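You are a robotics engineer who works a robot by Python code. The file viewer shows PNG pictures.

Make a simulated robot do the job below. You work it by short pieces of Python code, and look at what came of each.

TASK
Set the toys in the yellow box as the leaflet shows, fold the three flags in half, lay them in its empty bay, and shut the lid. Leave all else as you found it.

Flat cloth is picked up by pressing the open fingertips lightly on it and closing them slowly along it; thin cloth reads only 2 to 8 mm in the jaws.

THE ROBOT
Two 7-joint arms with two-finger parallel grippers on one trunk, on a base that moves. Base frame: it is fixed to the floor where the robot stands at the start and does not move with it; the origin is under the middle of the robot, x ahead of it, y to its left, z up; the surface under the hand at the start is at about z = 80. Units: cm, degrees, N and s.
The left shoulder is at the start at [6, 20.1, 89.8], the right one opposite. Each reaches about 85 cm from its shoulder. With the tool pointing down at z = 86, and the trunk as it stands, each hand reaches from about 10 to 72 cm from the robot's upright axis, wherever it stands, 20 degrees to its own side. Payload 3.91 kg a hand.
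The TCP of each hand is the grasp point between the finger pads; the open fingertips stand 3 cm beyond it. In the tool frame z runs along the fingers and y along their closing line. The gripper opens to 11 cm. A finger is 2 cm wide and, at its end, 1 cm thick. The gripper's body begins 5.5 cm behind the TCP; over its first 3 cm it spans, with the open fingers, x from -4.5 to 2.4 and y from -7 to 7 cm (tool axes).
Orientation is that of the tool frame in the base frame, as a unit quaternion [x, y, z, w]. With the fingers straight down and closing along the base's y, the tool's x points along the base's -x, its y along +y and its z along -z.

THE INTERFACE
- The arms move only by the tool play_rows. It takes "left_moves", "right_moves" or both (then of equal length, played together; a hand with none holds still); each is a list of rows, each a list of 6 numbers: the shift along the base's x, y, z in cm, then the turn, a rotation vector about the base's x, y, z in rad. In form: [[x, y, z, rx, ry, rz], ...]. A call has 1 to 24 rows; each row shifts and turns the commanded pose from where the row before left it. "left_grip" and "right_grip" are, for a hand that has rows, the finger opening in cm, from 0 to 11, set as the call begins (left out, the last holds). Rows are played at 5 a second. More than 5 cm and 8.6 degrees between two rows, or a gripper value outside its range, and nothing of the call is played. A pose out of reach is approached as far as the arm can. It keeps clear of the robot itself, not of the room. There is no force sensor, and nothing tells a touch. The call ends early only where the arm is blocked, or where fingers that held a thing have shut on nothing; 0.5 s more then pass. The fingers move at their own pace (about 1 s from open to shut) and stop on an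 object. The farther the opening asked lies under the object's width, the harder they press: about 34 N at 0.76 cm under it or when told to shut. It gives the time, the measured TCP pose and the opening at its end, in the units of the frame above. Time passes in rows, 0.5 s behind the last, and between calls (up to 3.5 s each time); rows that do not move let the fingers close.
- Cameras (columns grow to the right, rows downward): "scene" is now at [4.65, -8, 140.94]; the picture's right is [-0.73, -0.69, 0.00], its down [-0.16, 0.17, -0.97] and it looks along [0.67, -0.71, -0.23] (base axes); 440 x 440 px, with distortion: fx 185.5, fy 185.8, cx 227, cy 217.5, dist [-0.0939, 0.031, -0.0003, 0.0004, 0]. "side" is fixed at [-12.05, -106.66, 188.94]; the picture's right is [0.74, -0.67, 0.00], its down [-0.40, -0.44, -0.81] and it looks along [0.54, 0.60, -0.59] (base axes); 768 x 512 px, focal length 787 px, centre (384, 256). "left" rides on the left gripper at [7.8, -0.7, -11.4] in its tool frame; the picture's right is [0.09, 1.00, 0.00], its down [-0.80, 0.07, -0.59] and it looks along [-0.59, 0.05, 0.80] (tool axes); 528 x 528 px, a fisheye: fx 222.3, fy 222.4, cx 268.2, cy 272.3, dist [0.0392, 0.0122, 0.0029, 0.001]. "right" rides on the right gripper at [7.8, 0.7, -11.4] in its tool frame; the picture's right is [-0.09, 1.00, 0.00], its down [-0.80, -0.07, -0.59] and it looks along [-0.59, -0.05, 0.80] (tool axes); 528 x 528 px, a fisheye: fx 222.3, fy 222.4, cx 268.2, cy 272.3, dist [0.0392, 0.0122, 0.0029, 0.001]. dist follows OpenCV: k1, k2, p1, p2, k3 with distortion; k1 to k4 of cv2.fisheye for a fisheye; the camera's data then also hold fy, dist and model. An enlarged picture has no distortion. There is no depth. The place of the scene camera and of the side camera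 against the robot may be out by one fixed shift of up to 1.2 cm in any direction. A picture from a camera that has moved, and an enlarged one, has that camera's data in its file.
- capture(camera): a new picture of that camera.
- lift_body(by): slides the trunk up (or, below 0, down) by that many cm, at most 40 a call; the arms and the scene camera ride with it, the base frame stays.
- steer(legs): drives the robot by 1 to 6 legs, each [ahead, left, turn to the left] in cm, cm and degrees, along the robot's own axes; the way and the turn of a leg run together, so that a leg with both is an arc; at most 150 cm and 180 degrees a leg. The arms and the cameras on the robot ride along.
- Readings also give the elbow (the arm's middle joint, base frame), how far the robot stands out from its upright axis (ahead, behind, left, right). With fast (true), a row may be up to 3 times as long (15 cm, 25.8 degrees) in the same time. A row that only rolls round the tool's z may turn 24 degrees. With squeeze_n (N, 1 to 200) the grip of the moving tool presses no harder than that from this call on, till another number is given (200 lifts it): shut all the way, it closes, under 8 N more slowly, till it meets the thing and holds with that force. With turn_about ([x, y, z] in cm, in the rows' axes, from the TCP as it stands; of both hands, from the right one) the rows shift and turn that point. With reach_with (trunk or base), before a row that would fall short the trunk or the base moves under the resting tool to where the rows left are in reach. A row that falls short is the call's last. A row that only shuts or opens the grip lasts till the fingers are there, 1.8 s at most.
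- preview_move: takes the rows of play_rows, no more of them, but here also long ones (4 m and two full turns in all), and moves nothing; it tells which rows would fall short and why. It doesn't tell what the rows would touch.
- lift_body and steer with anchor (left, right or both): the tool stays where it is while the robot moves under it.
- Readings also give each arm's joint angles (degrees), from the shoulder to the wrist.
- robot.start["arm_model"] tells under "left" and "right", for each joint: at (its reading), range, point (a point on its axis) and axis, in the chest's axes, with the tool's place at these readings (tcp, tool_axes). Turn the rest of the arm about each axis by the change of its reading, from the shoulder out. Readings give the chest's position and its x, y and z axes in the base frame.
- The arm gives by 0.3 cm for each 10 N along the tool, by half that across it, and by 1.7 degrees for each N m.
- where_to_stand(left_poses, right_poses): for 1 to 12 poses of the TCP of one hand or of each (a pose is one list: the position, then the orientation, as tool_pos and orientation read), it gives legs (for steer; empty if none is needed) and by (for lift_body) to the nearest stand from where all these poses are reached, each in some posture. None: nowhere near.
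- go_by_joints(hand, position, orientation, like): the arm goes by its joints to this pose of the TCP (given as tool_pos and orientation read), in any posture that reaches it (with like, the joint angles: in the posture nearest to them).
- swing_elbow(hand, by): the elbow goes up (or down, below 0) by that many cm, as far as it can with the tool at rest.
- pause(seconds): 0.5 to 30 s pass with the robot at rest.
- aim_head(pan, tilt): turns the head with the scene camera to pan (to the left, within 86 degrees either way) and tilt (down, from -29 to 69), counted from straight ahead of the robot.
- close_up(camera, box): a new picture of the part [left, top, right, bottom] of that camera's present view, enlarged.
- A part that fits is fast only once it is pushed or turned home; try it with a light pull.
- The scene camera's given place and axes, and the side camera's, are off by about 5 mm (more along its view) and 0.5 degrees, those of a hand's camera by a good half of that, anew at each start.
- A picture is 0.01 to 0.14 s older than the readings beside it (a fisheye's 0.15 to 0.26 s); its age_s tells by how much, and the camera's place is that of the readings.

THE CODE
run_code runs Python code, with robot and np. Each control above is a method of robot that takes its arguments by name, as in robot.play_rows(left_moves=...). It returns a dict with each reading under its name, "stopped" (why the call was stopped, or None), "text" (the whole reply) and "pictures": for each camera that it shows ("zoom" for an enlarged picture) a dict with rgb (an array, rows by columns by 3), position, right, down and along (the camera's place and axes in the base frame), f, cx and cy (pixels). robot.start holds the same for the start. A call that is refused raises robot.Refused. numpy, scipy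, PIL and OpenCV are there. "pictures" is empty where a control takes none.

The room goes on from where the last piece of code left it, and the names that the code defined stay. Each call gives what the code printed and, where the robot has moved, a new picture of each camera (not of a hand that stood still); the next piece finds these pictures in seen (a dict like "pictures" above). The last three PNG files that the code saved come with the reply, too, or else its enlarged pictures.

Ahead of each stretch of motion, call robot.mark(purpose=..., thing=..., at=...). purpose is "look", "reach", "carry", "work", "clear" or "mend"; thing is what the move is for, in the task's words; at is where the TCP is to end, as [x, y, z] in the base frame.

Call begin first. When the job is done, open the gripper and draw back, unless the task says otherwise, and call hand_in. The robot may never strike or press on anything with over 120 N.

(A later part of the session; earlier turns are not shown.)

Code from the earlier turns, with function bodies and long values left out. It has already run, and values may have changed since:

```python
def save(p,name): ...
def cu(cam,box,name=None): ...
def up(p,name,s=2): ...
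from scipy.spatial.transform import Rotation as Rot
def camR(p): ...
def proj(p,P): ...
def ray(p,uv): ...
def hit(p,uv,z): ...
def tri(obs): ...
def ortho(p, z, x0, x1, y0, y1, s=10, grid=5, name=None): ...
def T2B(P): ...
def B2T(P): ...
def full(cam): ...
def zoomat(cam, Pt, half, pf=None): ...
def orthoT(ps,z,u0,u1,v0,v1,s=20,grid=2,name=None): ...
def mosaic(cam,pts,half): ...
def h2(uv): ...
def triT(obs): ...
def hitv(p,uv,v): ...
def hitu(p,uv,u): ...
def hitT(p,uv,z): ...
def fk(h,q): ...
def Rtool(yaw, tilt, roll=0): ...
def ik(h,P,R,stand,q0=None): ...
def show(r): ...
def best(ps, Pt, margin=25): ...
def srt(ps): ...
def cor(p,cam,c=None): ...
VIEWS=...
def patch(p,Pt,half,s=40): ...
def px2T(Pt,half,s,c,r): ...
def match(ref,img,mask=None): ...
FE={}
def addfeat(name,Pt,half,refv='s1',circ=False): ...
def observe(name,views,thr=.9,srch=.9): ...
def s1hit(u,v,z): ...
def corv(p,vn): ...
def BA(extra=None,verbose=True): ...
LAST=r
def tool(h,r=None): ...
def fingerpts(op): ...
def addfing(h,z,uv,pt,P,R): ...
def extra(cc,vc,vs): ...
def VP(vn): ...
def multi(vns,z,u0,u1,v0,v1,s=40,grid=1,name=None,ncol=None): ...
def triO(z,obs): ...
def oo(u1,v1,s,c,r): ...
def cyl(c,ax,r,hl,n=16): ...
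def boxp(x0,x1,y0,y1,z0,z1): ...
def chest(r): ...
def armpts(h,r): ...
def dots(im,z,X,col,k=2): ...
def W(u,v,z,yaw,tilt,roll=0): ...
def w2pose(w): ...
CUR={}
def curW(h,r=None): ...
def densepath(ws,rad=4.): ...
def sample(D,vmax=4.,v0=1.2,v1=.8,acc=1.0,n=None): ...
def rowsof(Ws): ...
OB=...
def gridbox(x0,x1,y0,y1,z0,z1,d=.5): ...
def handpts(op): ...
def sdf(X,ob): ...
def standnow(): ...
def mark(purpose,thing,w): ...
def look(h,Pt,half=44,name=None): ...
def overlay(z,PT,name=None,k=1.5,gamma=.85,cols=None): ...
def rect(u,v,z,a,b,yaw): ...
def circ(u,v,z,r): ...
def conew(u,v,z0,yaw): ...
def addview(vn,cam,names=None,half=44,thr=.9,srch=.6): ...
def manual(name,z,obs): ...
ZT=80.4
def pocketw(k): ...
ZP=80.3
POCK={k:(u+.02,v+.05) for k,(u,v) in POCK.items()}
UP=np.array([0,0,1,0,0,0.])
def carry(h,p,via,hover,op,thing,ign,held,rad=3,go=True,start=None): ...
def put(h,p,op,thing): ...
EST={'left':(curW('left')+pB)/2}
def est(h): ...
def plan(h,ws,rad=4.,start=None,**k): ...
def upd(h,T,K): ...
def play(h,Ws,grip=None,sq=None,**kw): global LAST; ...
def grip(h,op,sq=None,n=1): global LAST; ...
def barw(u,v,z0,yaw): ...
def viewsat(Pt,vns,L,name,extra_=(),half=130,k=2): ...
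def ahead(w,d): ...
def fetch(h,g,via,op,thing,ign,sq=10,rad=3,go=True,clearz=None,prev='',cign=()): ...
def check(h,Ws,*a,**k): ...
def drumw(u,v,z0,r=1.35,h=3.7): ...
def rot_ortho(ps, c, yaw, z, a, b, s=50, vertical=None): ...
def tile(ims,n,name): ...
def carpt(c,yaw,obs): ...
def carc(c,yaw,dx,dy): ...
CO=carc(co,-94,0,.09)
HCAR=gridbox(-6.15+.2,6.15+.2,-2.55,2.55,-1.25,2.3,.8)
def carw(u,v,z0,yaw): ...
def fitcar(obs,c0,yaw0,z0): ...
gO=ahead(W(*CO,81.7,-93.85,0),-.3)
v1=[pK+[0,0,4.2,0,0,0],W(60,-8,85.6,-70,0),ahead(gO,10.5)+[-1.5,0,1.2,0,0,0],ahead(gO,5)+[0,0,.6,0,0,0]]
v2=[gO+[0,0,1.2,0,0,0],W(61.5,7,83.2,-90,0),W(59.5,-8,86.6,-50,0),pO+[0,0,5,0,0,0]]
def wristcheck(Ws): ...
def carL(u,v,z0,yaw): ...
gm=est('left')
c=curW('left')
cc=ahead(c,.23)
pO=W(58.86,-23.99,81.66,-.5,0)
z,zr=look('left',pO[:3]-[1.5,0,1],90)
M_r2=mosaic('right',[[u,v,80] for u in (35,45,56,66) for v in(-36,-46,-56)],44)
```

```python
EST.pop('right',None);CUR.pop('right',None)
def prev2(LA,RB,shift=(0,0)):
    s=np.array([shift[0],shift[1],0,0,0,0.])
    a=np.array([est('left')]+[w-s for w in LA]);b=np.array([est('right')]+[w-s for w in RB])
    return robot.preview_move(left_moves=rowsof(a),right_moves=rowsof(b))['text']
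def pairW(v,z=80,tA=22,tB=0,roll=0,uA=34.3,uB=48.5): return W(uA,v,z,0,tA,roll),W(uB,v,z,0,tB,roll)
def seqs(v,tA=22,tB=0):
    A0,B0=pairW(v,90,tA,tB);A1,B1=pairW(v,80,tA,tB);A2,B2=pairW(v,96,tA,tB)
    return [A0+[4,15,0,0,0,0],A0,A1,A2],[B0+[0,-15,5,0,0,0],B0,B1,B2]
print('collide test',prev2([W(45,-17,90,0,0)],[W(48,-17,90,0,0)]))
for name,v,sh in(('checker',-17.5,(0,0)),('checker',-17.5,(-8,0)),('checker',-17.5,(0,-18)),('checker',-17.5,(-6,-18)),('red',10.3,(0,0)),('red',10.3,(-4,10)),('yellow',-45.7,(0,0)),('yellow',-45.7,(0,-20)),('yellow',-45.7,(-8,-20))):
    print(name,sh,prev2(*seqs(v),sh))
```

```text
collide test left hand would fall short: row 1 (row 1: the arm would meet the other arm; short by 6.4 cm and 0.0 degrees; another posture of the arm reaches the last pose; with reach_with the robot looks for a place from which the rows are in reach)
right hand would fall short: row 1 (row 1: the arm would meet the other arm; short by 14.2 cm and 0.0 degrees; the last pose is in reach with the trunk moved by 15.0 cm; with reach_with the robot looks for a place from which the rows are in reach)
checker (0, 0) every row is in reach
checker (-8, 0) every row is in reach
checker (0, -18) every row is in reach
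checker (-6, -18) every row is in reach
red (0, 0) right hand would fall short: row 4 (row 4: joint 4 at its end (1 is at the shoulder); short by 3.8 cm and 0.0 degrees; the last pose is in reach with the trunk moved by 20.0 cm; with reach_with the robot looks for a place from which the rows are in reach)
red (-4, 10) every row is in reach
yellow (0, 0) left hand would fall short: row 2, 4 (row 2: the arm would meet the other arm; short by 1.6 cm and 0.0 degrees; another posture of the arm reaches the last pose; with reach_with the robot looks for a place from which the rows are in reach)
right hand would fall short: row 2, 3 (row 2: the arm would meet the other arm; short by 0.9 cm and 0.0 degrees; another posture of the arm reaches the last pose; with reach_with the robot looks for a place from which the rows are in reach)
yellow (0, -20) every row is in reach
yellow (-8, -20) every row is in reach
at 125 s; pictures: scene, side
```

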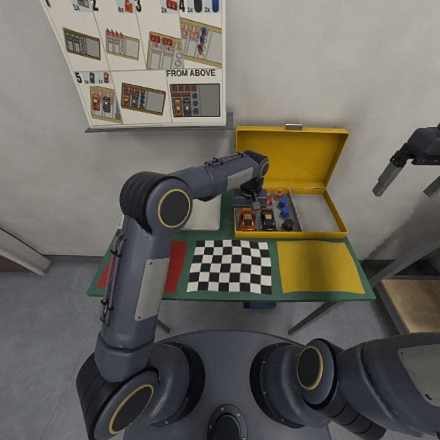

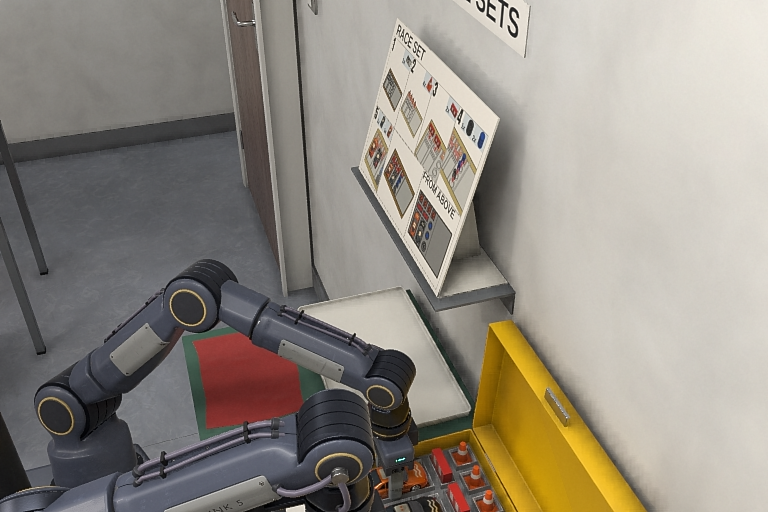

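```python
def bayseq(tA,tB,r0,r1,uA=56.3,uB=70.5):
    L=[];R=[]
    for v,z,r in((-56.5,91.5,r0),(-52,87,r1),(-47,82.5,r1),(-44,88,r1)):
        a,b=pairW(v,z,tA,tB,r,uA,uB);L.append(a);R.append(b)
    return L,R
for sh in((0,0),(0,-8),(0,-15),(2,-20)):
  for tA,tB,r0,r1 in((22,0,-30,-30),(30,8,-30,-30),(22,0,0,-30)):
    a,b=seqs(-17.5);c,d=bayseq(tA,tB,r0,r1)
    print(sh,tA,tB,r0,prev2(a+c,b+d,sh))
```

```text
(0, 0) 22 0 -30 left hand would fall short: row 5 (row 5: the arm would meet the other arm; short by 17.7 cm and 12.0 degrees; another posture of the arm reaches the last pose; with reach_with the robot looks for a place from which the rows are in reach)
right hand would fall short: row 5 (row 5: the arm would meet the other arm; short by 8.1 cm and 5.0 degrees; another posture of the arm reaches the last pose; with reach_with the robot looks for a place from which the rows are in reach)
(0, 0) 30 8 -30 left hand would fall short: row 5, 6, 8 (row 5: the arm would meet the other arm; short by 16.1 cm and 11.0 degrees; another posture of the arm reaches the last pose; with reach_with the robot looks for a place from which the rows are in reach)
right hand would fall short: row 6 (row 6: the arm would meet the other arm; short by 5.4 cm and 0.0 degrees; another posture of the arm reaches the last pose; with reach_with the robot looks for a place from which the rows are in reach)
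(0, 0) 22 0 0 left hand would fall short: row 5, 6 (row 5: the arm would meet the other arm; short by 21.5 cm and 0.0 degrees; another posture of the arm reaches the last pose; with reach_with the robot looks for a place from which the rows are in reach)
right hand would fall short: row 5 (row 5: the arm would meet the other arm; short by 8.0 cm and 0.0 degrees; another posture of the arm reaches the last pose; with reach_with the robot looks for a place from which the rows are in reach)
(0, -8) 22 0 -30 left hand would fall short: row 5, 6 (row 5: the arm would meet the other arm; short by 11.7 cm and 8.0 degrees; another posture of the arm reaches the last pose; with reach_with the robot looks for a place from which the rows are in reach)
right hand would fall short: row 5, 6 (row 5: the arm would meet the other arm; short by 4.1 cm and 3.0 degrees; no clear posture reaches the last pose from here; it does with the base 7.1 cm ahead and 7.1 to the left; it does with the tool turned by [6.0, -13.0, 5.0] degrees about the base axes; with reach_with the robot looks for a place from which the rows are in reach)
(0, -8) 30 8 -30 left hand would fall short: row 5, 6 (row 5: the arm would meet the other arm; short by 8.8 cm and 6.0 degrees; another posture of the arm reaches the last pose; with reach_with the robot looks for a place from which the rows are in reach)
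right hand would fall short: row 6 (row 6: the arm would meet the other arm; short by 5.3 cm and 0.0 degrees; the last pose is in reach with the trunk moved by -10.0 cm; with reach_with the robot looks for a place from which the rows are in reach)
(0, -8) 22 0 0 left hand would fall short: row 5 (row 5: the arm would meet the other arm; short by 14.2 cm and 0.0 degrees; another posture of the arm reaches the last pose; with reach_with the robot looks for a place from which the rows are in reach)
right hand would fall short: row 5, 6, 8 (row 5: the arm would meet the other arm; short by 1.1 cm and 0.0 degrees; no clear posture reaches the last pose from here; it does with the base 7.1 cm ahead and 7.1 to the left; it does with the tool turned by [6.0, -13.0, 5.0] degrees about the base axes; with reach_with the robot looks for a place from which the rows are in reach)
(0, -15) 22 0 -30 left hand would fall short: row 5 (row 5: the arm would meet the other arm; short by 8.2 cm and 5.0 degrees; another posture of the arm reaches the last pose; with reach_with the robot looks for a place from which the rows are in reach)
right hand would fall short: row 5 (row 5: the arm would meet the other arm; short by 3.8 cm and 3.0 degrees; no clear posture reaches the last pose from here; it does with the base 14.1 cm ahead and 14.1 to the left; with reach_with the robot looks for a place from which the rows are in reach)
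(0, -15) 30 8 -30 left hand would fall short: row 5 (row 5: the arm would meet the other arm; short by 4.1 cm and 3.0 degrees; another posture of the arm reaches the last pose; with reach_with the robot looks for a place from which the rows are in reach)
(0, -15) 22 0 0 left hand would fall short: row 5, 6 (row 5: the arm would meet the other arm; short by 9.7 cm and 0.0 degrees; another posture of the arm reaches the last pose; with reach_with the robot looks for a place from which the rows are in reach)
right hand would fall short: row 6 (row 6: the arm would meet the other arm; short by 6.9 cm and 26.0 degrees; no clear posture reaches the last pose from here; it does with the base 14.1 cm ahead and 14.1 to the left; with reach_with the robot looks for a place from which the rows are in reach)
(2, -20) 22 0 -30 left hand would fall short: row 3, 5, 8 (row 3: the arm would meet the robot's body; short by 3.1 cm and 0.0 degrees; another posture of the arm reaches the last pose; with reach_with the robot looks for a place from which the rows are in reach)
right hand would fall short: row 5, 6, 8 (row 5: the arm would meet the other arm; short by 0.9 cm and 1.0 degrees; no clear posture reaches the last pose from here; it does with the base 7.1 cm ahead and -7.1 to the left and the trunk moved by 15.0; with reach_with the robot looks for a place from which the rows are in reach)
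(2, -20) 30 8 -30 left hand would fall short: row 3 (row 3: the arm would meet the robot's body; short by 3.1 cm and 0.0 degrees; another posture of the arm reaches the last pose; with reach_with the robot looks for a place from which the rows are in reach)
(2, -20) 22 0 0 left hand would fall short: row 3, 5, 8 (row 3: the arm would meet the robot's body; short by 3.1 cm and 0.0 degrees; another posture of the arm reaches the last pose; with reach_with the robot looks for a place from which the rows are in reach)
right hand would fall short: row 8 (row 8: the arm would meet the other arm; short by 2.2 cm and 0.0 degrees; no clear posture reaches the last pose from here; it does with the base 7.1 cm ahead and -7.1 to the left and the trunk moved by 15.0; with reach_with the robot looks for a place from which the rows are in reach)
at 125 s; pictures: scene, side
```

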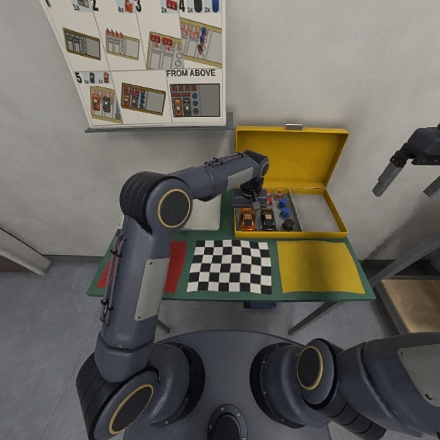

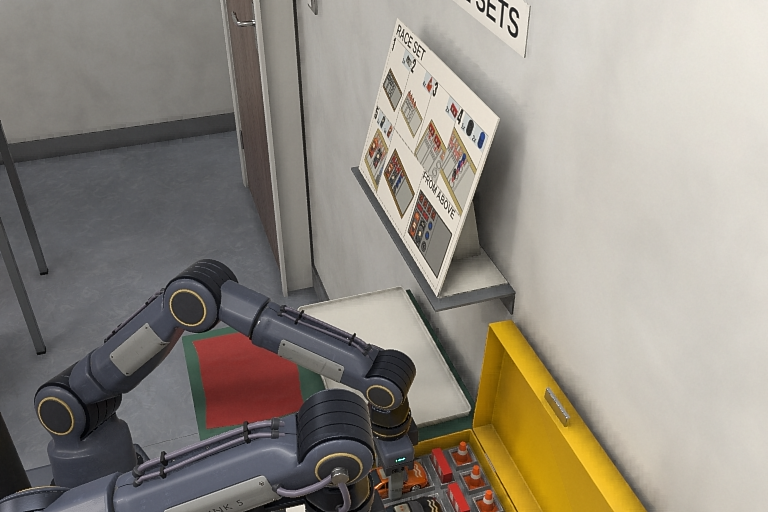

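```python
ST0=np.array(standnow());print(ST0)
sc=corv(full('scene'),'s1');print('feet',hitT(sc,(168,332),0),hitT(sc,(291,333),0))
def emu(w,st):
    now=np.array(standnow());dh=now[2]-st[2]
    p=Rot.from_euler('z',dh,degrees=True).as_matrix()@(w[:3]-[st[0],st[1],st[3]])+[now[0],now[1],now[3]]
    return np.r_[p,w[3]+dh,w[4],w[5]]
def prevS(LB,RA,st):
    a=np.array([est('left')]+[emu(w,st) for w in LB]);b=np.array([est('right')]+[emu(w,st) for w in RA])
    t=robot.preview_move(left_moves=rowsof(a),right_moves=rowsof(b))['text']
    import re
    return ' | '.join(re.sub(r';.*?short by',' ',l.replace('hand would fall short',''),1).split(';')[0] for l in t.split('\n'))
def pickseq(v,tA,tB,side=1):
    A0,B0=pairW(v,88,tA,tB);A1,B1=pairW(v,80.3,tA,tB);A2,B2=pairW(v,96,tA,tB)
    return [B0+[3,15,3,0,0,0],B0,B1,B2],[A0+[3,-15,5,0,0,0],A0,A1,A2]
def bay2(tA,tB,r0,r1,uA=56.3,uB=70.5):
    L=[];R=[]
    for v,z,r in((-56.5,95.5,r0),(-57,91.5,r0),(-52,87,r1),(-47,82.5,r1),(-44,88,r1)):
        a,b=pairW(v,z,tA,tB,r,uA,uB);L.append(b);R.append(a)
    return L,R
for st in((6,-32,0,89.8),(6,-32,0,104.8),(6,-38,0,104.8),(6,-30,-12,104.8),(6,-25,-20,104.8)):
  for tA,tB,r0,r1 in((32,10,-30,-30),(25,3,-25,-30)):
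    a,b=pickseq(-45.7,tA,tB);c,d=bay2(tA,tB,r0,r1)
    print(st,tA,tB,prevS(a+c,b+d,st))
```

```text
[  6.25 -16.91   0.17  89.78]
feet [34.27 21.31  0.  ] [ 34.22 -57.39   0.  ]
(6, -32, 0, 89.8) 32 10 left : row 5, 6, 7 (row 5: joint 4 at its end (1 is at the shoulder)  6.1 cm and 7.0 degrees
(6, -32, 0, 89.8) 25 3 left : row 5, 6, 7 (row 5: joint 4 at its end (1 is at the shoulder)  11.0 cm and 11.0 degrees | right : row 5, 6, 7 (row 5: the arm would meet the other arm  2.7 cm and 3.0 degrees
(6, -32, 0, 104.8) 32 10 right : row 2, 3, 4 (row 2: joint 4 at its end (1 is at the shoulder)  13.2 cm and 0.0 degrees
(6, -32, 0, 104.8) 25 3 left : row 5, 6, 7 (row 5: joint 4 at its end (1 is at the shoulder)  4.1 cm and 4.0 degrees | right : row 2, 3, 4 (row 2: joint 4 at its end (1 is at the shoulder)  7.8 cm and 0.0 degrees
(6, -38, 0, 104.8) 32 10 right : row 2, 3, 4 (row 2: joint 4 at its end (1 is at the shoulder)  16.2 cm and 0.0 degrees
(6, -38, 0, 104.8) 25 3 every row is in reach
(6, -30, -12, 104.8) 32 10 right : row 3, 4 (row 3: joint 4 at its end (1 is at the shoulder)  7.7 cm and 0.0 degrees
(6, -30, -12, 104.8) 25 3 every row is in reach
(6, -25, -20, 104.8) 32 10 right : row 3 (row 3: the arm would meet the robot's body  0.6 cm and 0.0 degrees
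(6, -25, -20, 104.8) 25 3 every row is in reach
at 125 s; pictures: scene, side
```

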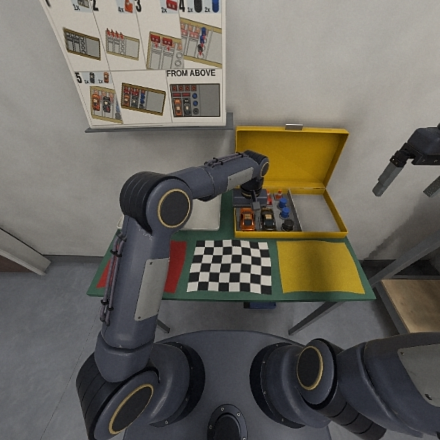

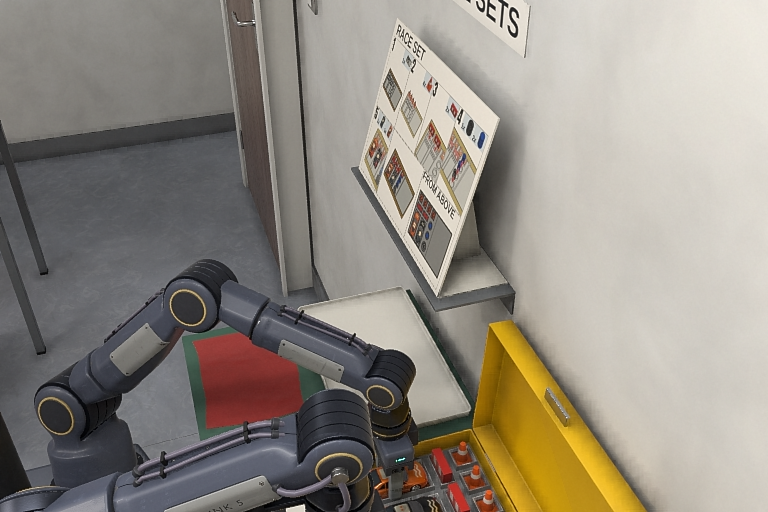

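```python
import time
print('crate',hitT(sc,(260,308),0),hitT(sc,(245,308),0),hitT(sc,(277,308),0))
zc_=cu('scene',[215,280,305,345]);up(zc_,'a.png')
t0=time.time()
tA,tB=26,5
def ok(L,R,st):
    t=prevS(L,R,st);return '.' if t.startswith('every') else 'X'
for z_ in(97,104.8):
  for hd in(-10,-20,-30):
    out=[]
    for v_ in(-15,-20,-25,-30,-35):
        st=(6,v_,hd,z_);c,d=bay2(tA,tB,-28,-30);a,b=pickseq(-45.7,tA,tB)
        e,f=pickseq(-17.5,tA,tB)
        out.append('%d:'%v_+ok([a[0]+[10,0,5,0,0,0]]+c,[b[0]+[10,0,5,0,0,0]]+d,st)+ok(a,b,st)+ok(e,f,st))
    print(z_,hd,out,round(time.time()-t0))
```

```text
crate [ 49.89 -39.02   0.  ] [ 49.93 -28.73   0.  ] [ 49.78 -50.74   0.  ]
97 -10 ['-15:X..', '-20:X..', '-25:X..', '-30:X.X', '-35:..X'] 6
97 -20 ['-15:X..', '-20:X..', '-25:X.X', '-30:..X', '-35:..X'] 11
97 -30 ['-15:X..', '-20:..X', '-25:..X', '-30:..X', '-35:..X'] 18
104.8 -10 ['-15:X..', '-20:X..', '-25:X.X', '-30:..X', '-35:..X'] 23
104.8 -20 ['-15:X..', '-20:X.X', '-25:..X', '-30:..X', '-35:..X'] 28
104.8 -30 ['-15:X.X', '-20:..X', '-25:..X', '-30:..X', '-35:..X'] 33
at 125 s; pictures: scene, side, a.png
```

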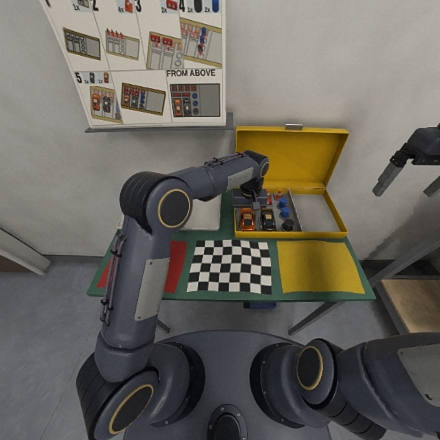

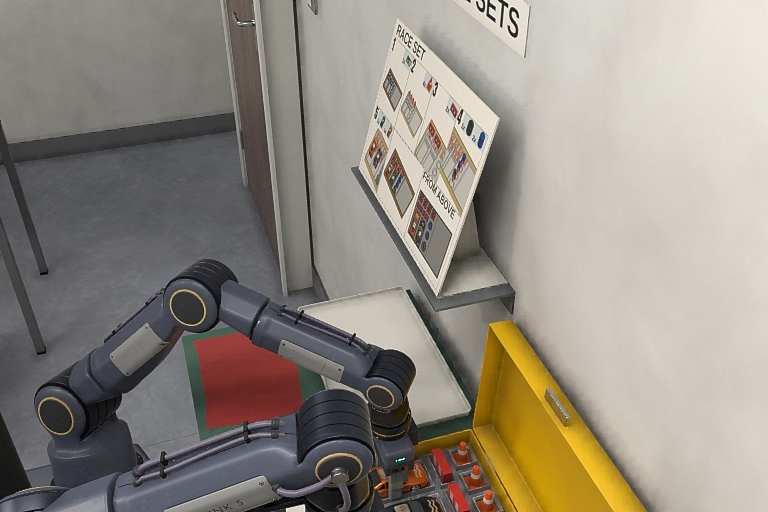

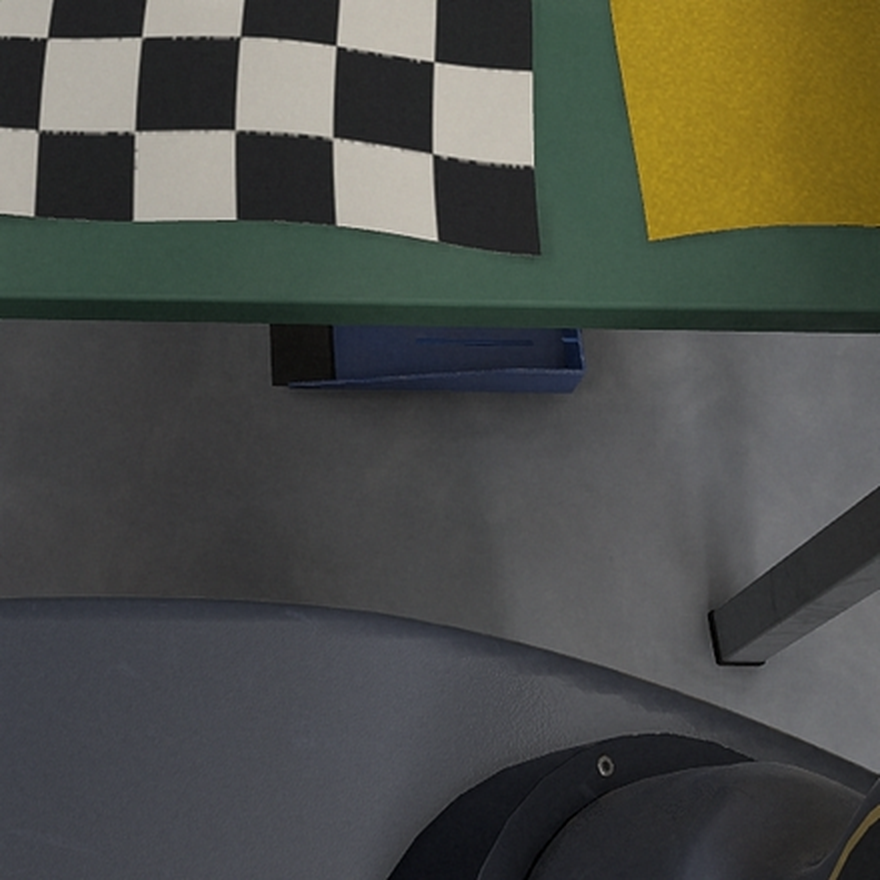

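```python
tA,tB=26,5
def play2(WL,WR,gl=None,gr=None,sq=None,K=.4):
    global LAST
    rl,rr=rowsof(WL),rowsof(WR);assert len(rl)==len(rr)
    for i in range(0,len(rl),24):
        a=dict(left_moves=rl[i:i+24],right_moves=rr[i:i+24])
        if gl is not None: a['left_grip']=gl
        if gr is not None: a['right_grip']=gr
        if sq is not None: a['squeeze_n']=sq
        LAST=robot.play_rows(**a)
        if LAST['stopped']: print('STOPPED',LAST['stopped'],LAST['text']);break
    for h,Ws in(('left',WL),('right',WR)):
        c=upd(h,Ws[-1],K);print(h,'at',c,'err',c-Ws[-1],'open',LAST[h+'_opening'],'q',LAST[h+'_joint angles'],'elbow',B2T(LAST[h+'_elbow']))
    print('t',LAST['clock'],'chest z',LAST['chest position'][2])
    return not LAST['stopped']
def plan2(wl,wr,radl=4.,radr=4.,sl=None,sr=None,**k):
    Dl=densepath([est('left') if sl is None else sl]+wl,radl);Dr=densepath([est('right') if sr is None else sr]+wr,radr)
    n=max(len(sample(Dl,**k)),len(sample(Dr,**k)))-1
    return sample(Dl,n=n,**k),sample(Dr,n=n,**k)
def resync():
    for h in('left','right'): EST.pop(h,None);CUR.pop(h,None);c=curW(h);CUR[h]=c;EST[h]=c;print(h,c)
    print('stand',np.array(standnow()))
def onflag(u,v,tilt,z=80.0,yaw=0):
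    # fingertip centre such that the lowest corner is at (u,v,z), roughly
    s=np.sin(np.radians(tilt));return W(u+.35*s/np.sin(np.radians(26)),v,z+s,yaw,tilt)
tile([orthoT(VP(v),80.08,29,53,-33,-3,30,1) for v in('l1','r0')],2,'a.png')
st=np.array(standnow())+[0,0,0,9]
A1=onflag(34.3,-17.2,tA);B1=onflag(48.5,-17.9,tB)
sl=est('left')+9*UP;sr=est('right')+9*UP
WL,WR=plan2([B1+[3,0,8,0,0,0],B1+2*UP],[A1+[3,-14,18,0,0,0],A1+[0,-1,6,0,0,0],A1+2*UP],sl=sl,sr=sr)
print(len(WL))
def prevrows(WL,WR,st):
    a=np.array([est('left')]+[emu(w,st) for w in WL[1:]]);b=np.array([est('right')]+[emu(w,st) for w in WR[1:]])
    return robot.preview_move(left_moves=rowsof(a),right_moves=rowsof(b))['text']
print(prevrows(np.vstack([WL,[B1,B1+15*UP]]),np.vstack([WR,[A1,A1+15*UP]]),st))
```

```text
17
every row is in reach
at 125 s; pictures: scene, side, a.png
```

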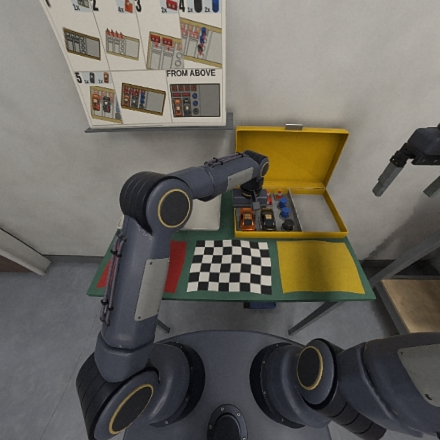

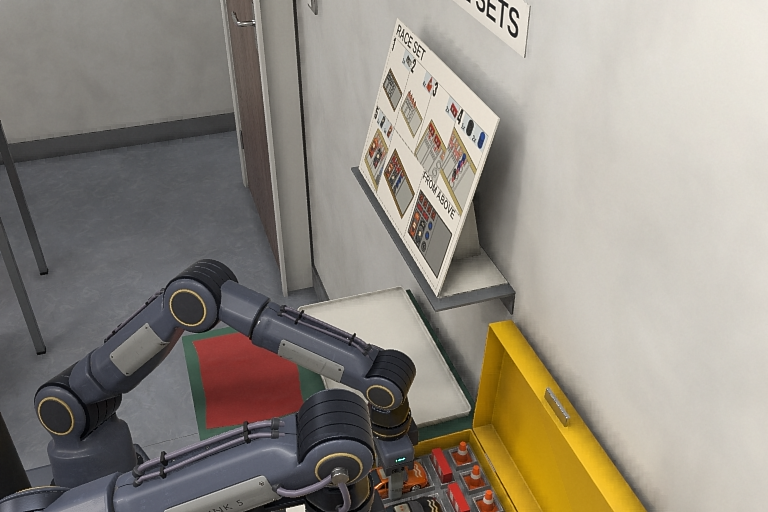

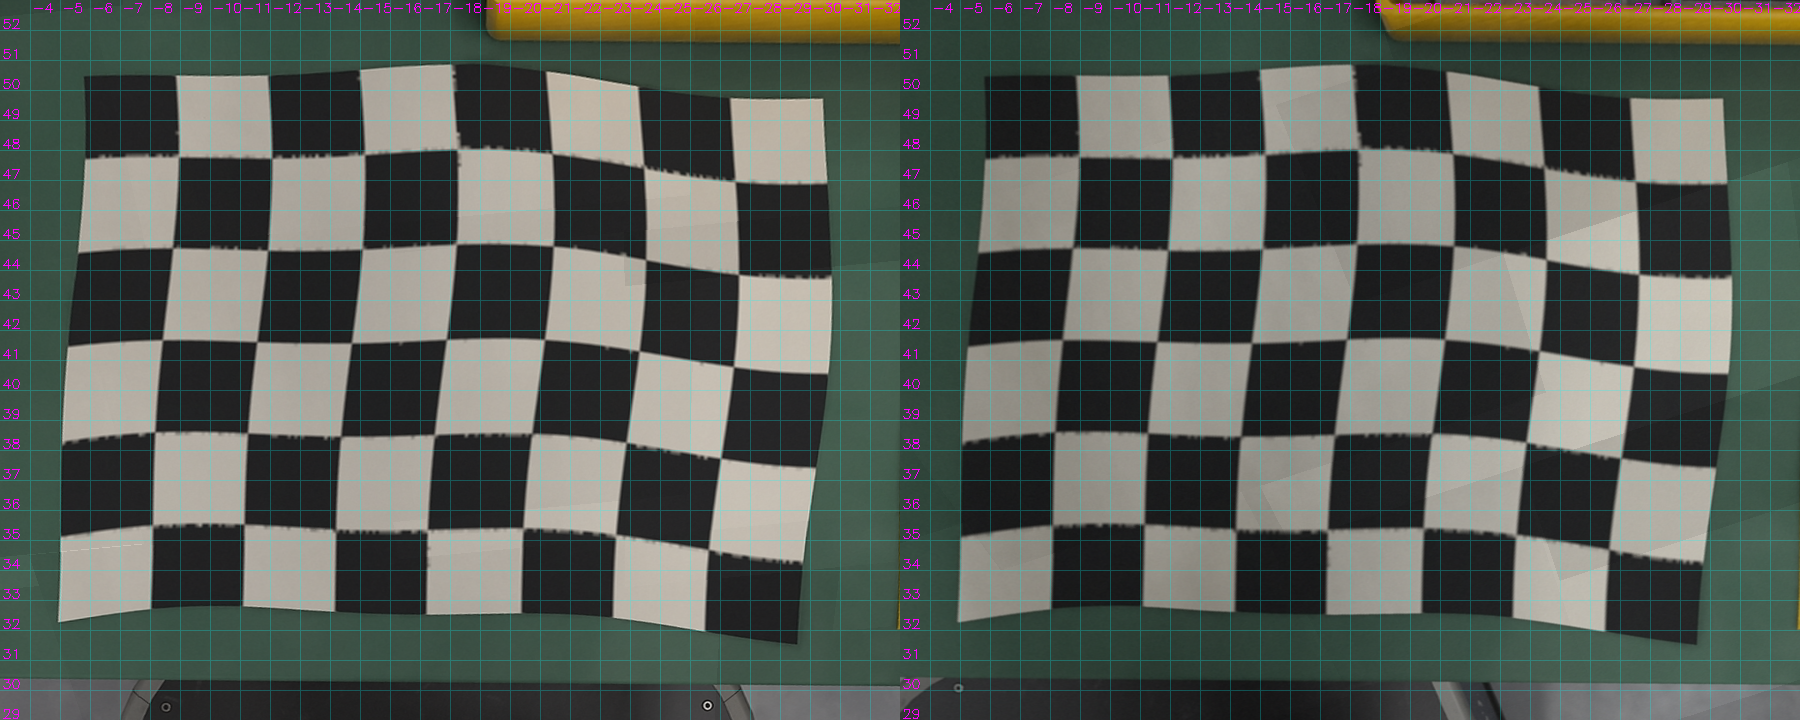

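```python
mark('clear','orange car',est('left')+9*UP)
LAST=robot.lift_body(by=9);print(LAST['stopped']);resync()
A1=onflag(34.3,-17.33,tA,yaw=-3);B1=onflag(48.5,-18.12,tB,yaw=-3)
WL,WR=plan2([B1+[2,0,8,0,0,0],B1+1.5*UP],[A1+[3,-14,18,0,0,0],A1+[0,-1,6,0,0,0],A1+1.5*UP],radr=[10,4])
check('left',WL,5.6,lim=1.5)
t=robot.preview_move(left_moves=rowsof(WL),right_moves=rowsof(WR))['text'];print(t)
if t.startswith('every'):
    mark('reach','chequered flag',B1)
    play2(WL,WR,gl=5.4,gr=5.4)
```

```text
None
left [ 58.88 -23.98  90.58  -0.47  -0.25   0.06]
right [ 42.96 -55.03 117.57   0.12  -0.16   0.2 ]
stand [  6.26 -16.92   0.17  98.81]
rows 48 ik err 0.0 q [-37.  44.  -6. 102. -22.  43.  46.] {'wallF': (1.45, 38)}
every row is in reach
left at [ 48.57 -18.16  81.7   -2.85   4.92   0.08] err [-0.   -0.04  0.11  0.15 -0.08  0.08] open 5.3 q [-37.9, 44.0, -6.3, 101.9, -22.2, 43.3, 46.5] elbow [ 30.58  -1.74 126.6 ]
right at [ 34.47 -17.25  82.13  -2.94  26.01  -0.11] err [-0.18  0.08  0.2   0.06  0.01 -0.11] open 5.42 q [-18.6, 46.0, 47.5, 137.1, -84.8, 65.9, 134.4] elbow [ 35.26 -37.62 123.5 ]
t 131.3 chest z 98.81
at 131 s; pictures: scene, right, left, side
```

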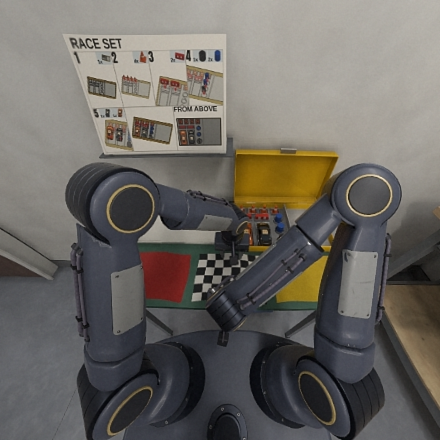

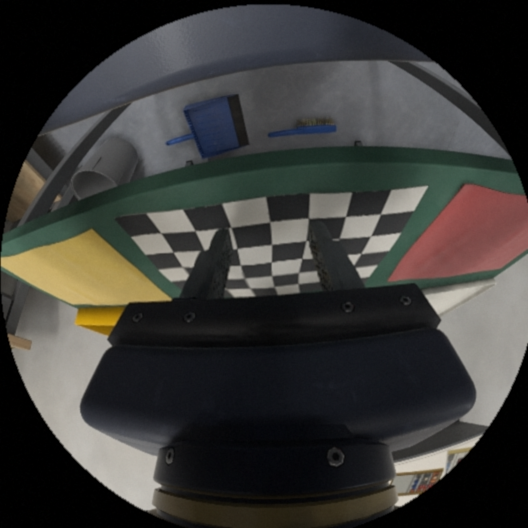

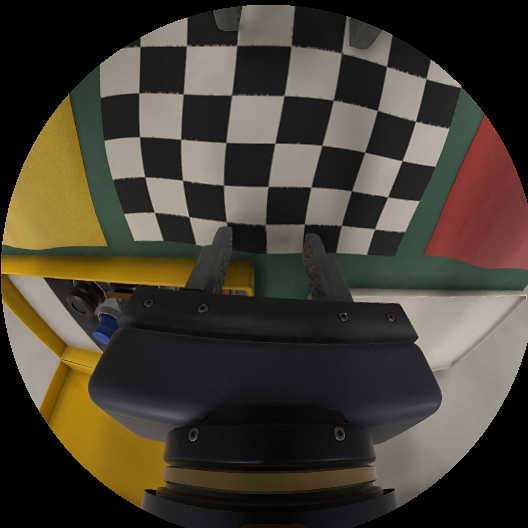

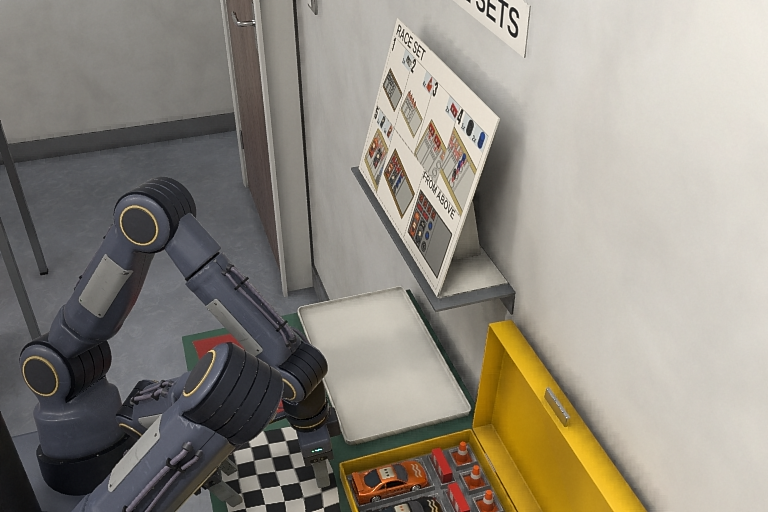

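```python
def camoff(cam,names,half=60):
    pf=full(cam);ob=[]
    zs=[]
    for n in names:
        F=FE[n];uv=proj(cor(pf,cam),T2B(F['P']))
        if np.hypot(*(uv-[268,272]))>190 or uv[1]>285: continue
        zz=cor(zoomat(cam,F['P'],30,pf),cam)
        pc=cor(F['refp'],VIEWS[F['refv']][0]);Pr=hitT(pc,F['refuv'],F['P'][2]);ref=patch(pc,Pr,.6)
        cr,s_=match(ref,patch(zz,F['P'],1.2))
        if s_>.93: ob.append((F['P'],B2T(zz['position']),px2T(F['P'],1.2,40,*cr)))
    A=np.zeros((3,3));b=np.zeros(3)
    for X,o,Y in ob:
        d=(Y-o)/np.linalg.norm(Y-o);M=np.eye(3)-np.outer(d,d);A+=M;b+=M@(X-o)
    off=np.linalg.solve(A,b);print(cam,len(ob),'true minus told',off);return off
ks=[n for n in FE if n[0]=='k']
offL=camoff('left',ks);offR=camoff('right',ks)
print(curW('left')[:3]+offL,curW('right')[:3]+offR,est('left'),est('right'))
```

```text
left 23 true minus told [ 0.01  0.07 -0.03]
right 18 true minus told [ 0.04 -0.01  0.02]
[ 48.58 -18.09  81.67] [ 34.51 -17.26  82.16] [ 48.57 -18.14  81.63  -2.94   4.97   0.03] [ 34.58 -17.3   82.02  -2.98  26.01  -0.04]
at 131 s; pictures: 749_zoom.png, 750_zoom.png, 751_zoom.png
```

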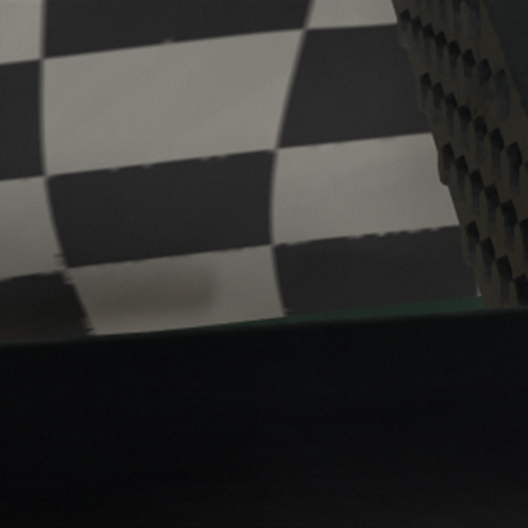

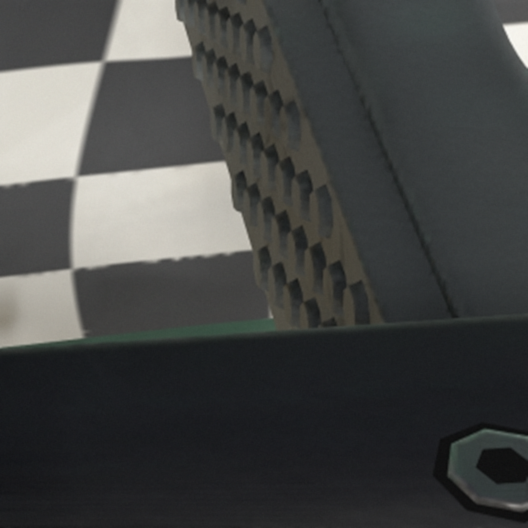

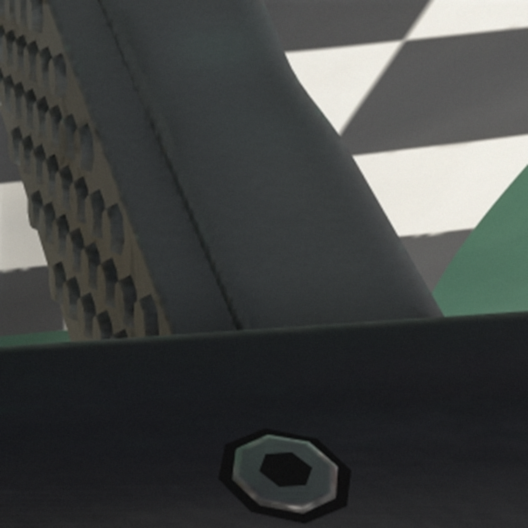

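```python
EST['left'][:3]=curW('left')[:3]+offL;EST['right'][:3]=curW('right')[:3]+offR
A1=onflag(34.3,-17.33,tA,79.95,yaw=-3);B1=onflag(48.5,-18.12,tB,79.95,yaw=-3)
mark('work','chequered flag',B1)
WL,WR=plan2([B1],[A1],vmax=.6,v0=.6,v1=.4)
play2(WL,WR,K=0)
EST['left']=B1.copy();EST['right']=A1.copy()
def grip2(op,sq=None,n=1):
    global LAST
    a=dict(left_moves=[[0]*6]*n,right_moves=[[0]*6]*n,left_grip=op,right_grip=op)
    if sq is not None: a['squeeze_n']=sq
    LAST=robot.play_rows(**a)
    print('open',LAST['left_opening'],LAST['right_opening'],LAST['stopped'],'dev',curW('left')-est('left'),curW('right')-est('right'),'t',LAST['clock'])
print(B1,A1)
```

```text
left at [ 48.5  -18.16  80.16  -2.85   4.92   0.08] err [-0.07 -0.04  0.12  0.15 -0.08  0.08] open 5.3 q [-37.6, 45.9, -6.8, 102.5, -22.7, 40.7, 47.1] elbow [ 31.22  -2.45 126.  ]
right at [ 34.57 -17.27  80.56  -3.07  26.25  -0.03] err [-0.08  0.06  0.17 -0.07  0.25 -0.03] open 5.42 q [-19.5, 49.1, 44.6, 137.6, -89.1, 65.6, 137.8] elbow [ 36.27 -36.43 122.6 ]
t 132.2 chest z 98.84
[ 48.57 -18.12  80.04  -3.     5.     0.  ] [ 34.65 -17.33  80.39  -3.    26.     0.  ]
at 132 s; pictures: scene, right, left, side
```

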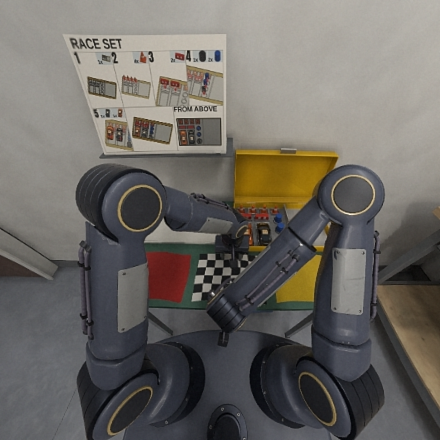

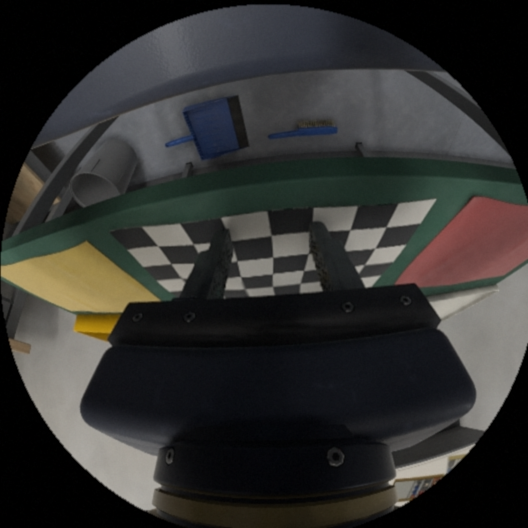

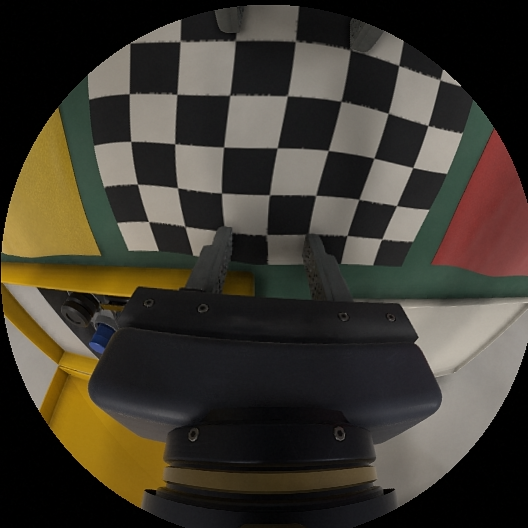

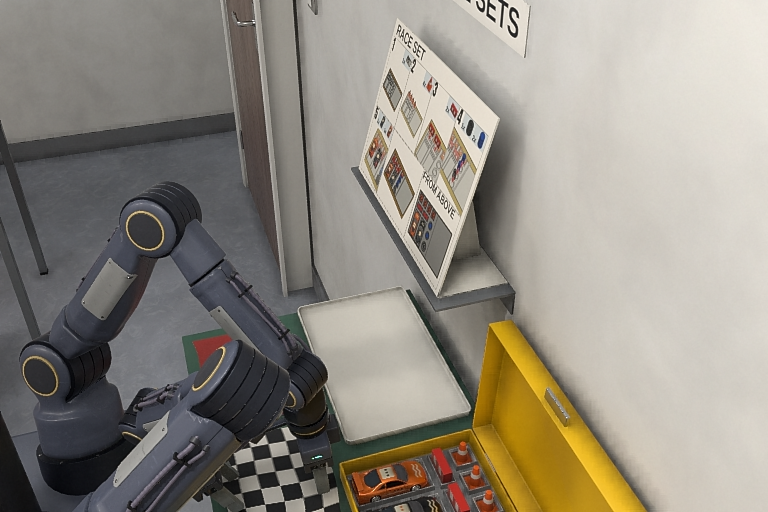

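```python
grip2(0,sq=7)
z,_=look('left',[44,-18,81],130);up(z,'a.png')
z,_=look('right',[35,-17.3,81],90);up(z,'b.png')
```

```text
open 0.78 0.25 None dev [-0.07 -0.04  0.13 -0.18 -0.08  0.1 ] [-0.11  0.04  0.16  0.22  0.08  0.11] t 136.9
at 137 s; pictures: scene, right, left, side, a.png, b.png
```

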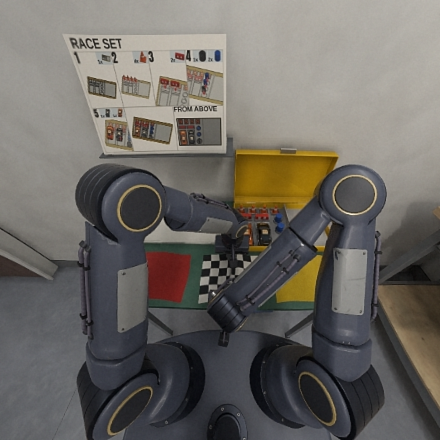

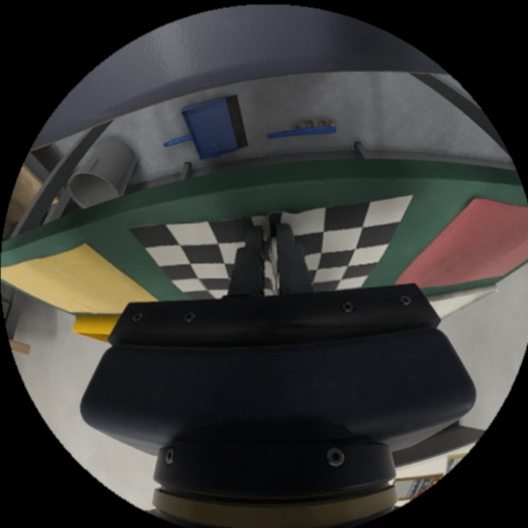

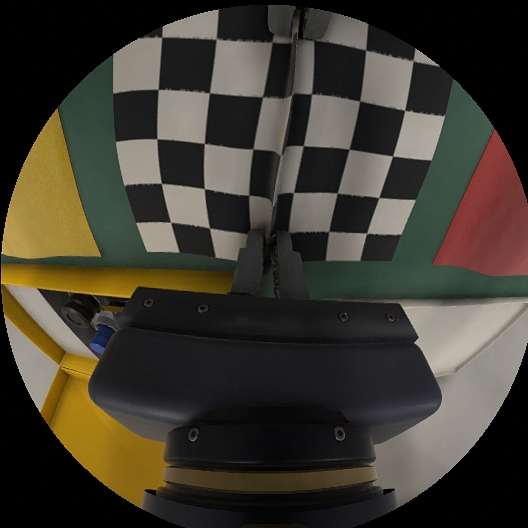

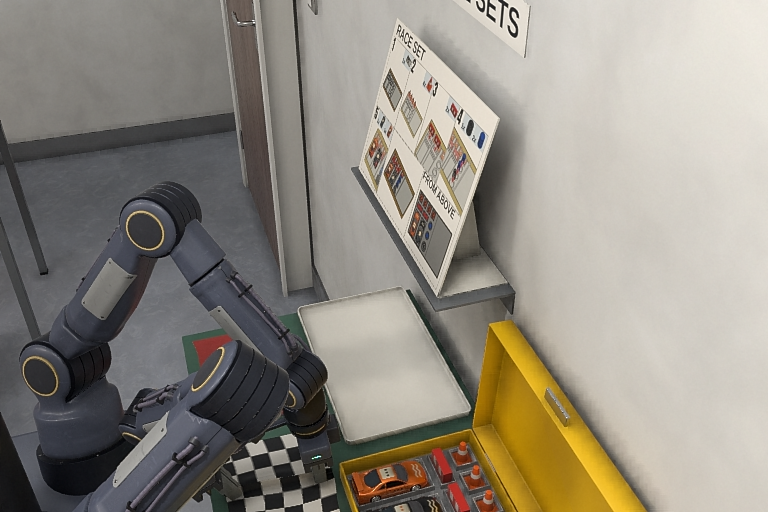

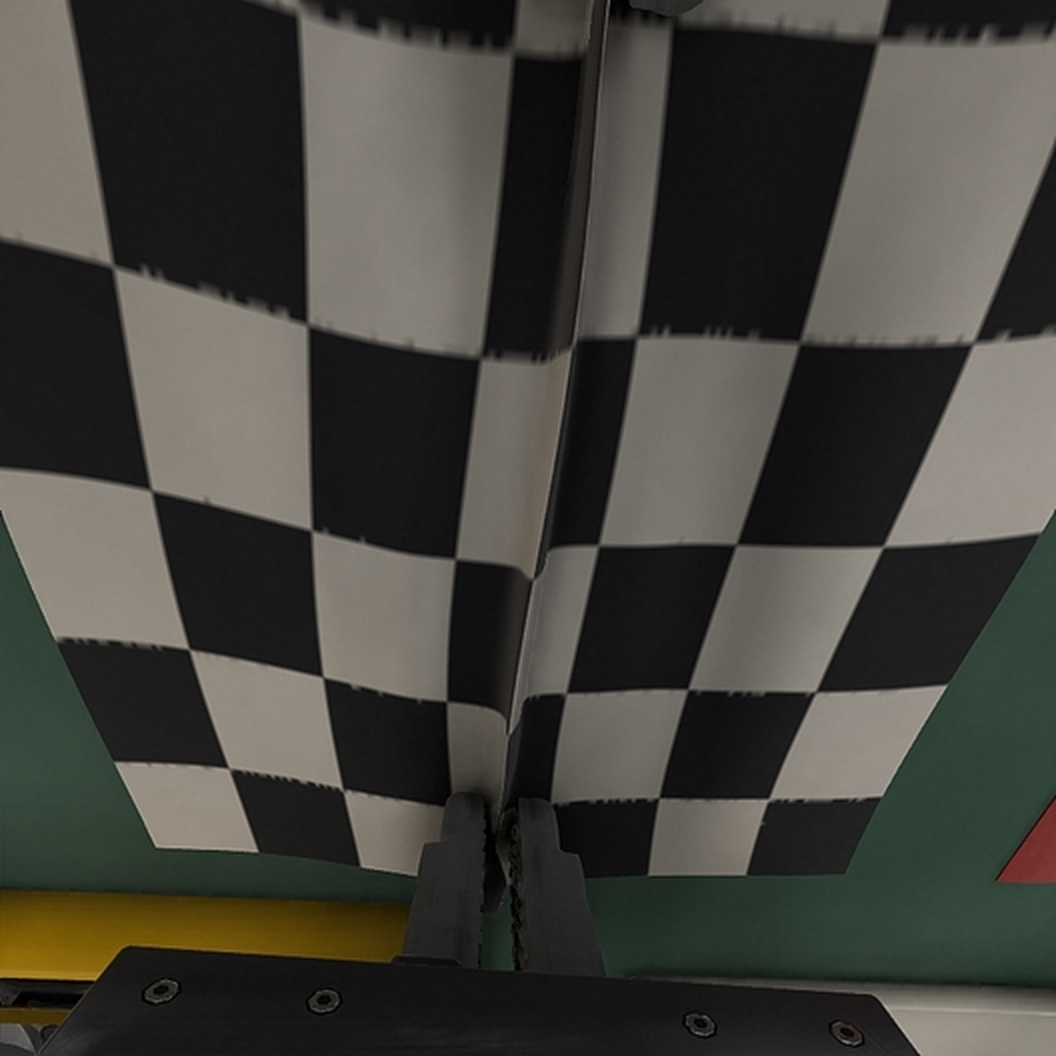

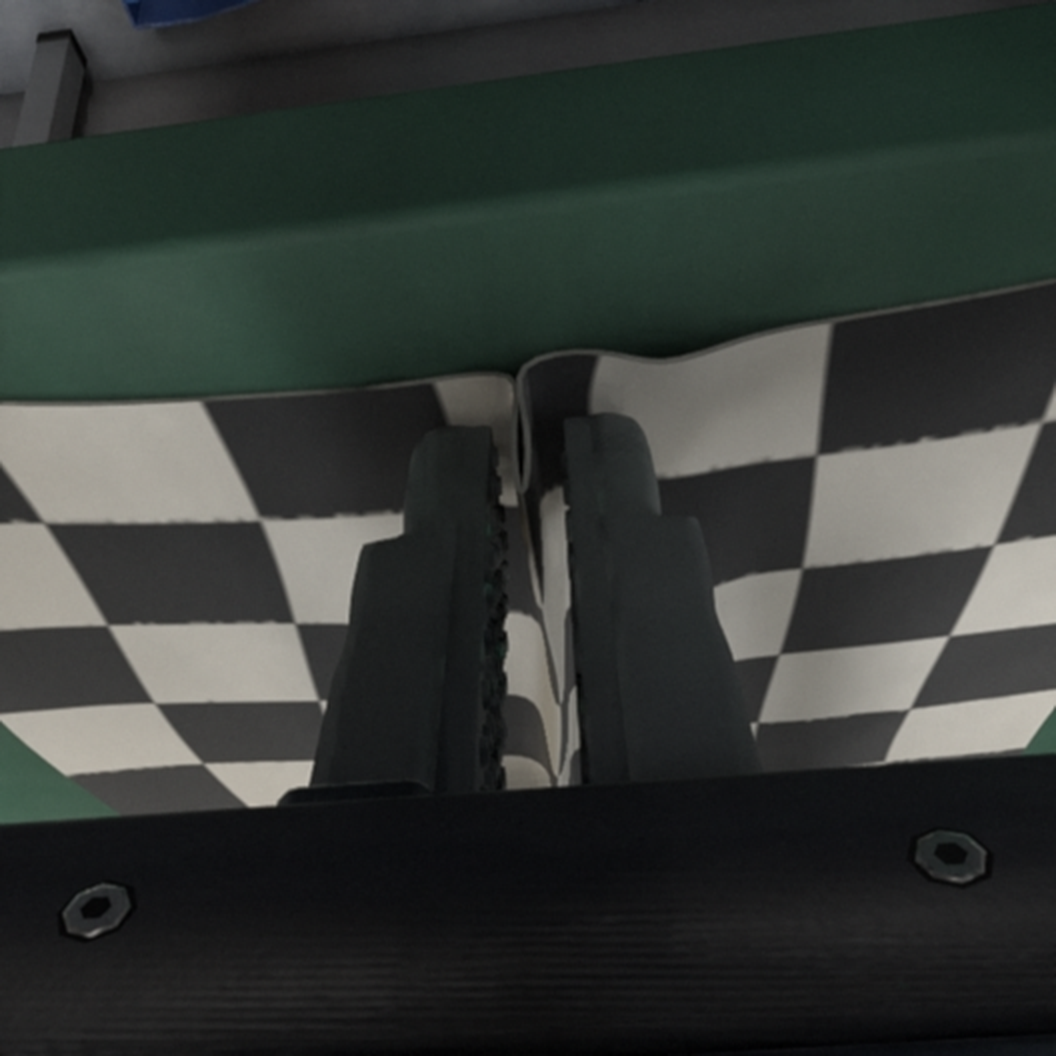

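```python
grip2(0,sq=20)
z,_=look('left',[47,-18,81],70);up(z,'a.png')
z,_=look('right',[35,-17.3,81],70);up(z,'b.png')
```

```text
open 0.59 0.22 None dev [-0.09 -0.03  0.12 -0.21  0.04  0.13] [-0.09  0.04  0.17 -0.25  0.43 -0.3 ] t 137.9
at 138 s; pictures: scene, side, a.png, b.png
```

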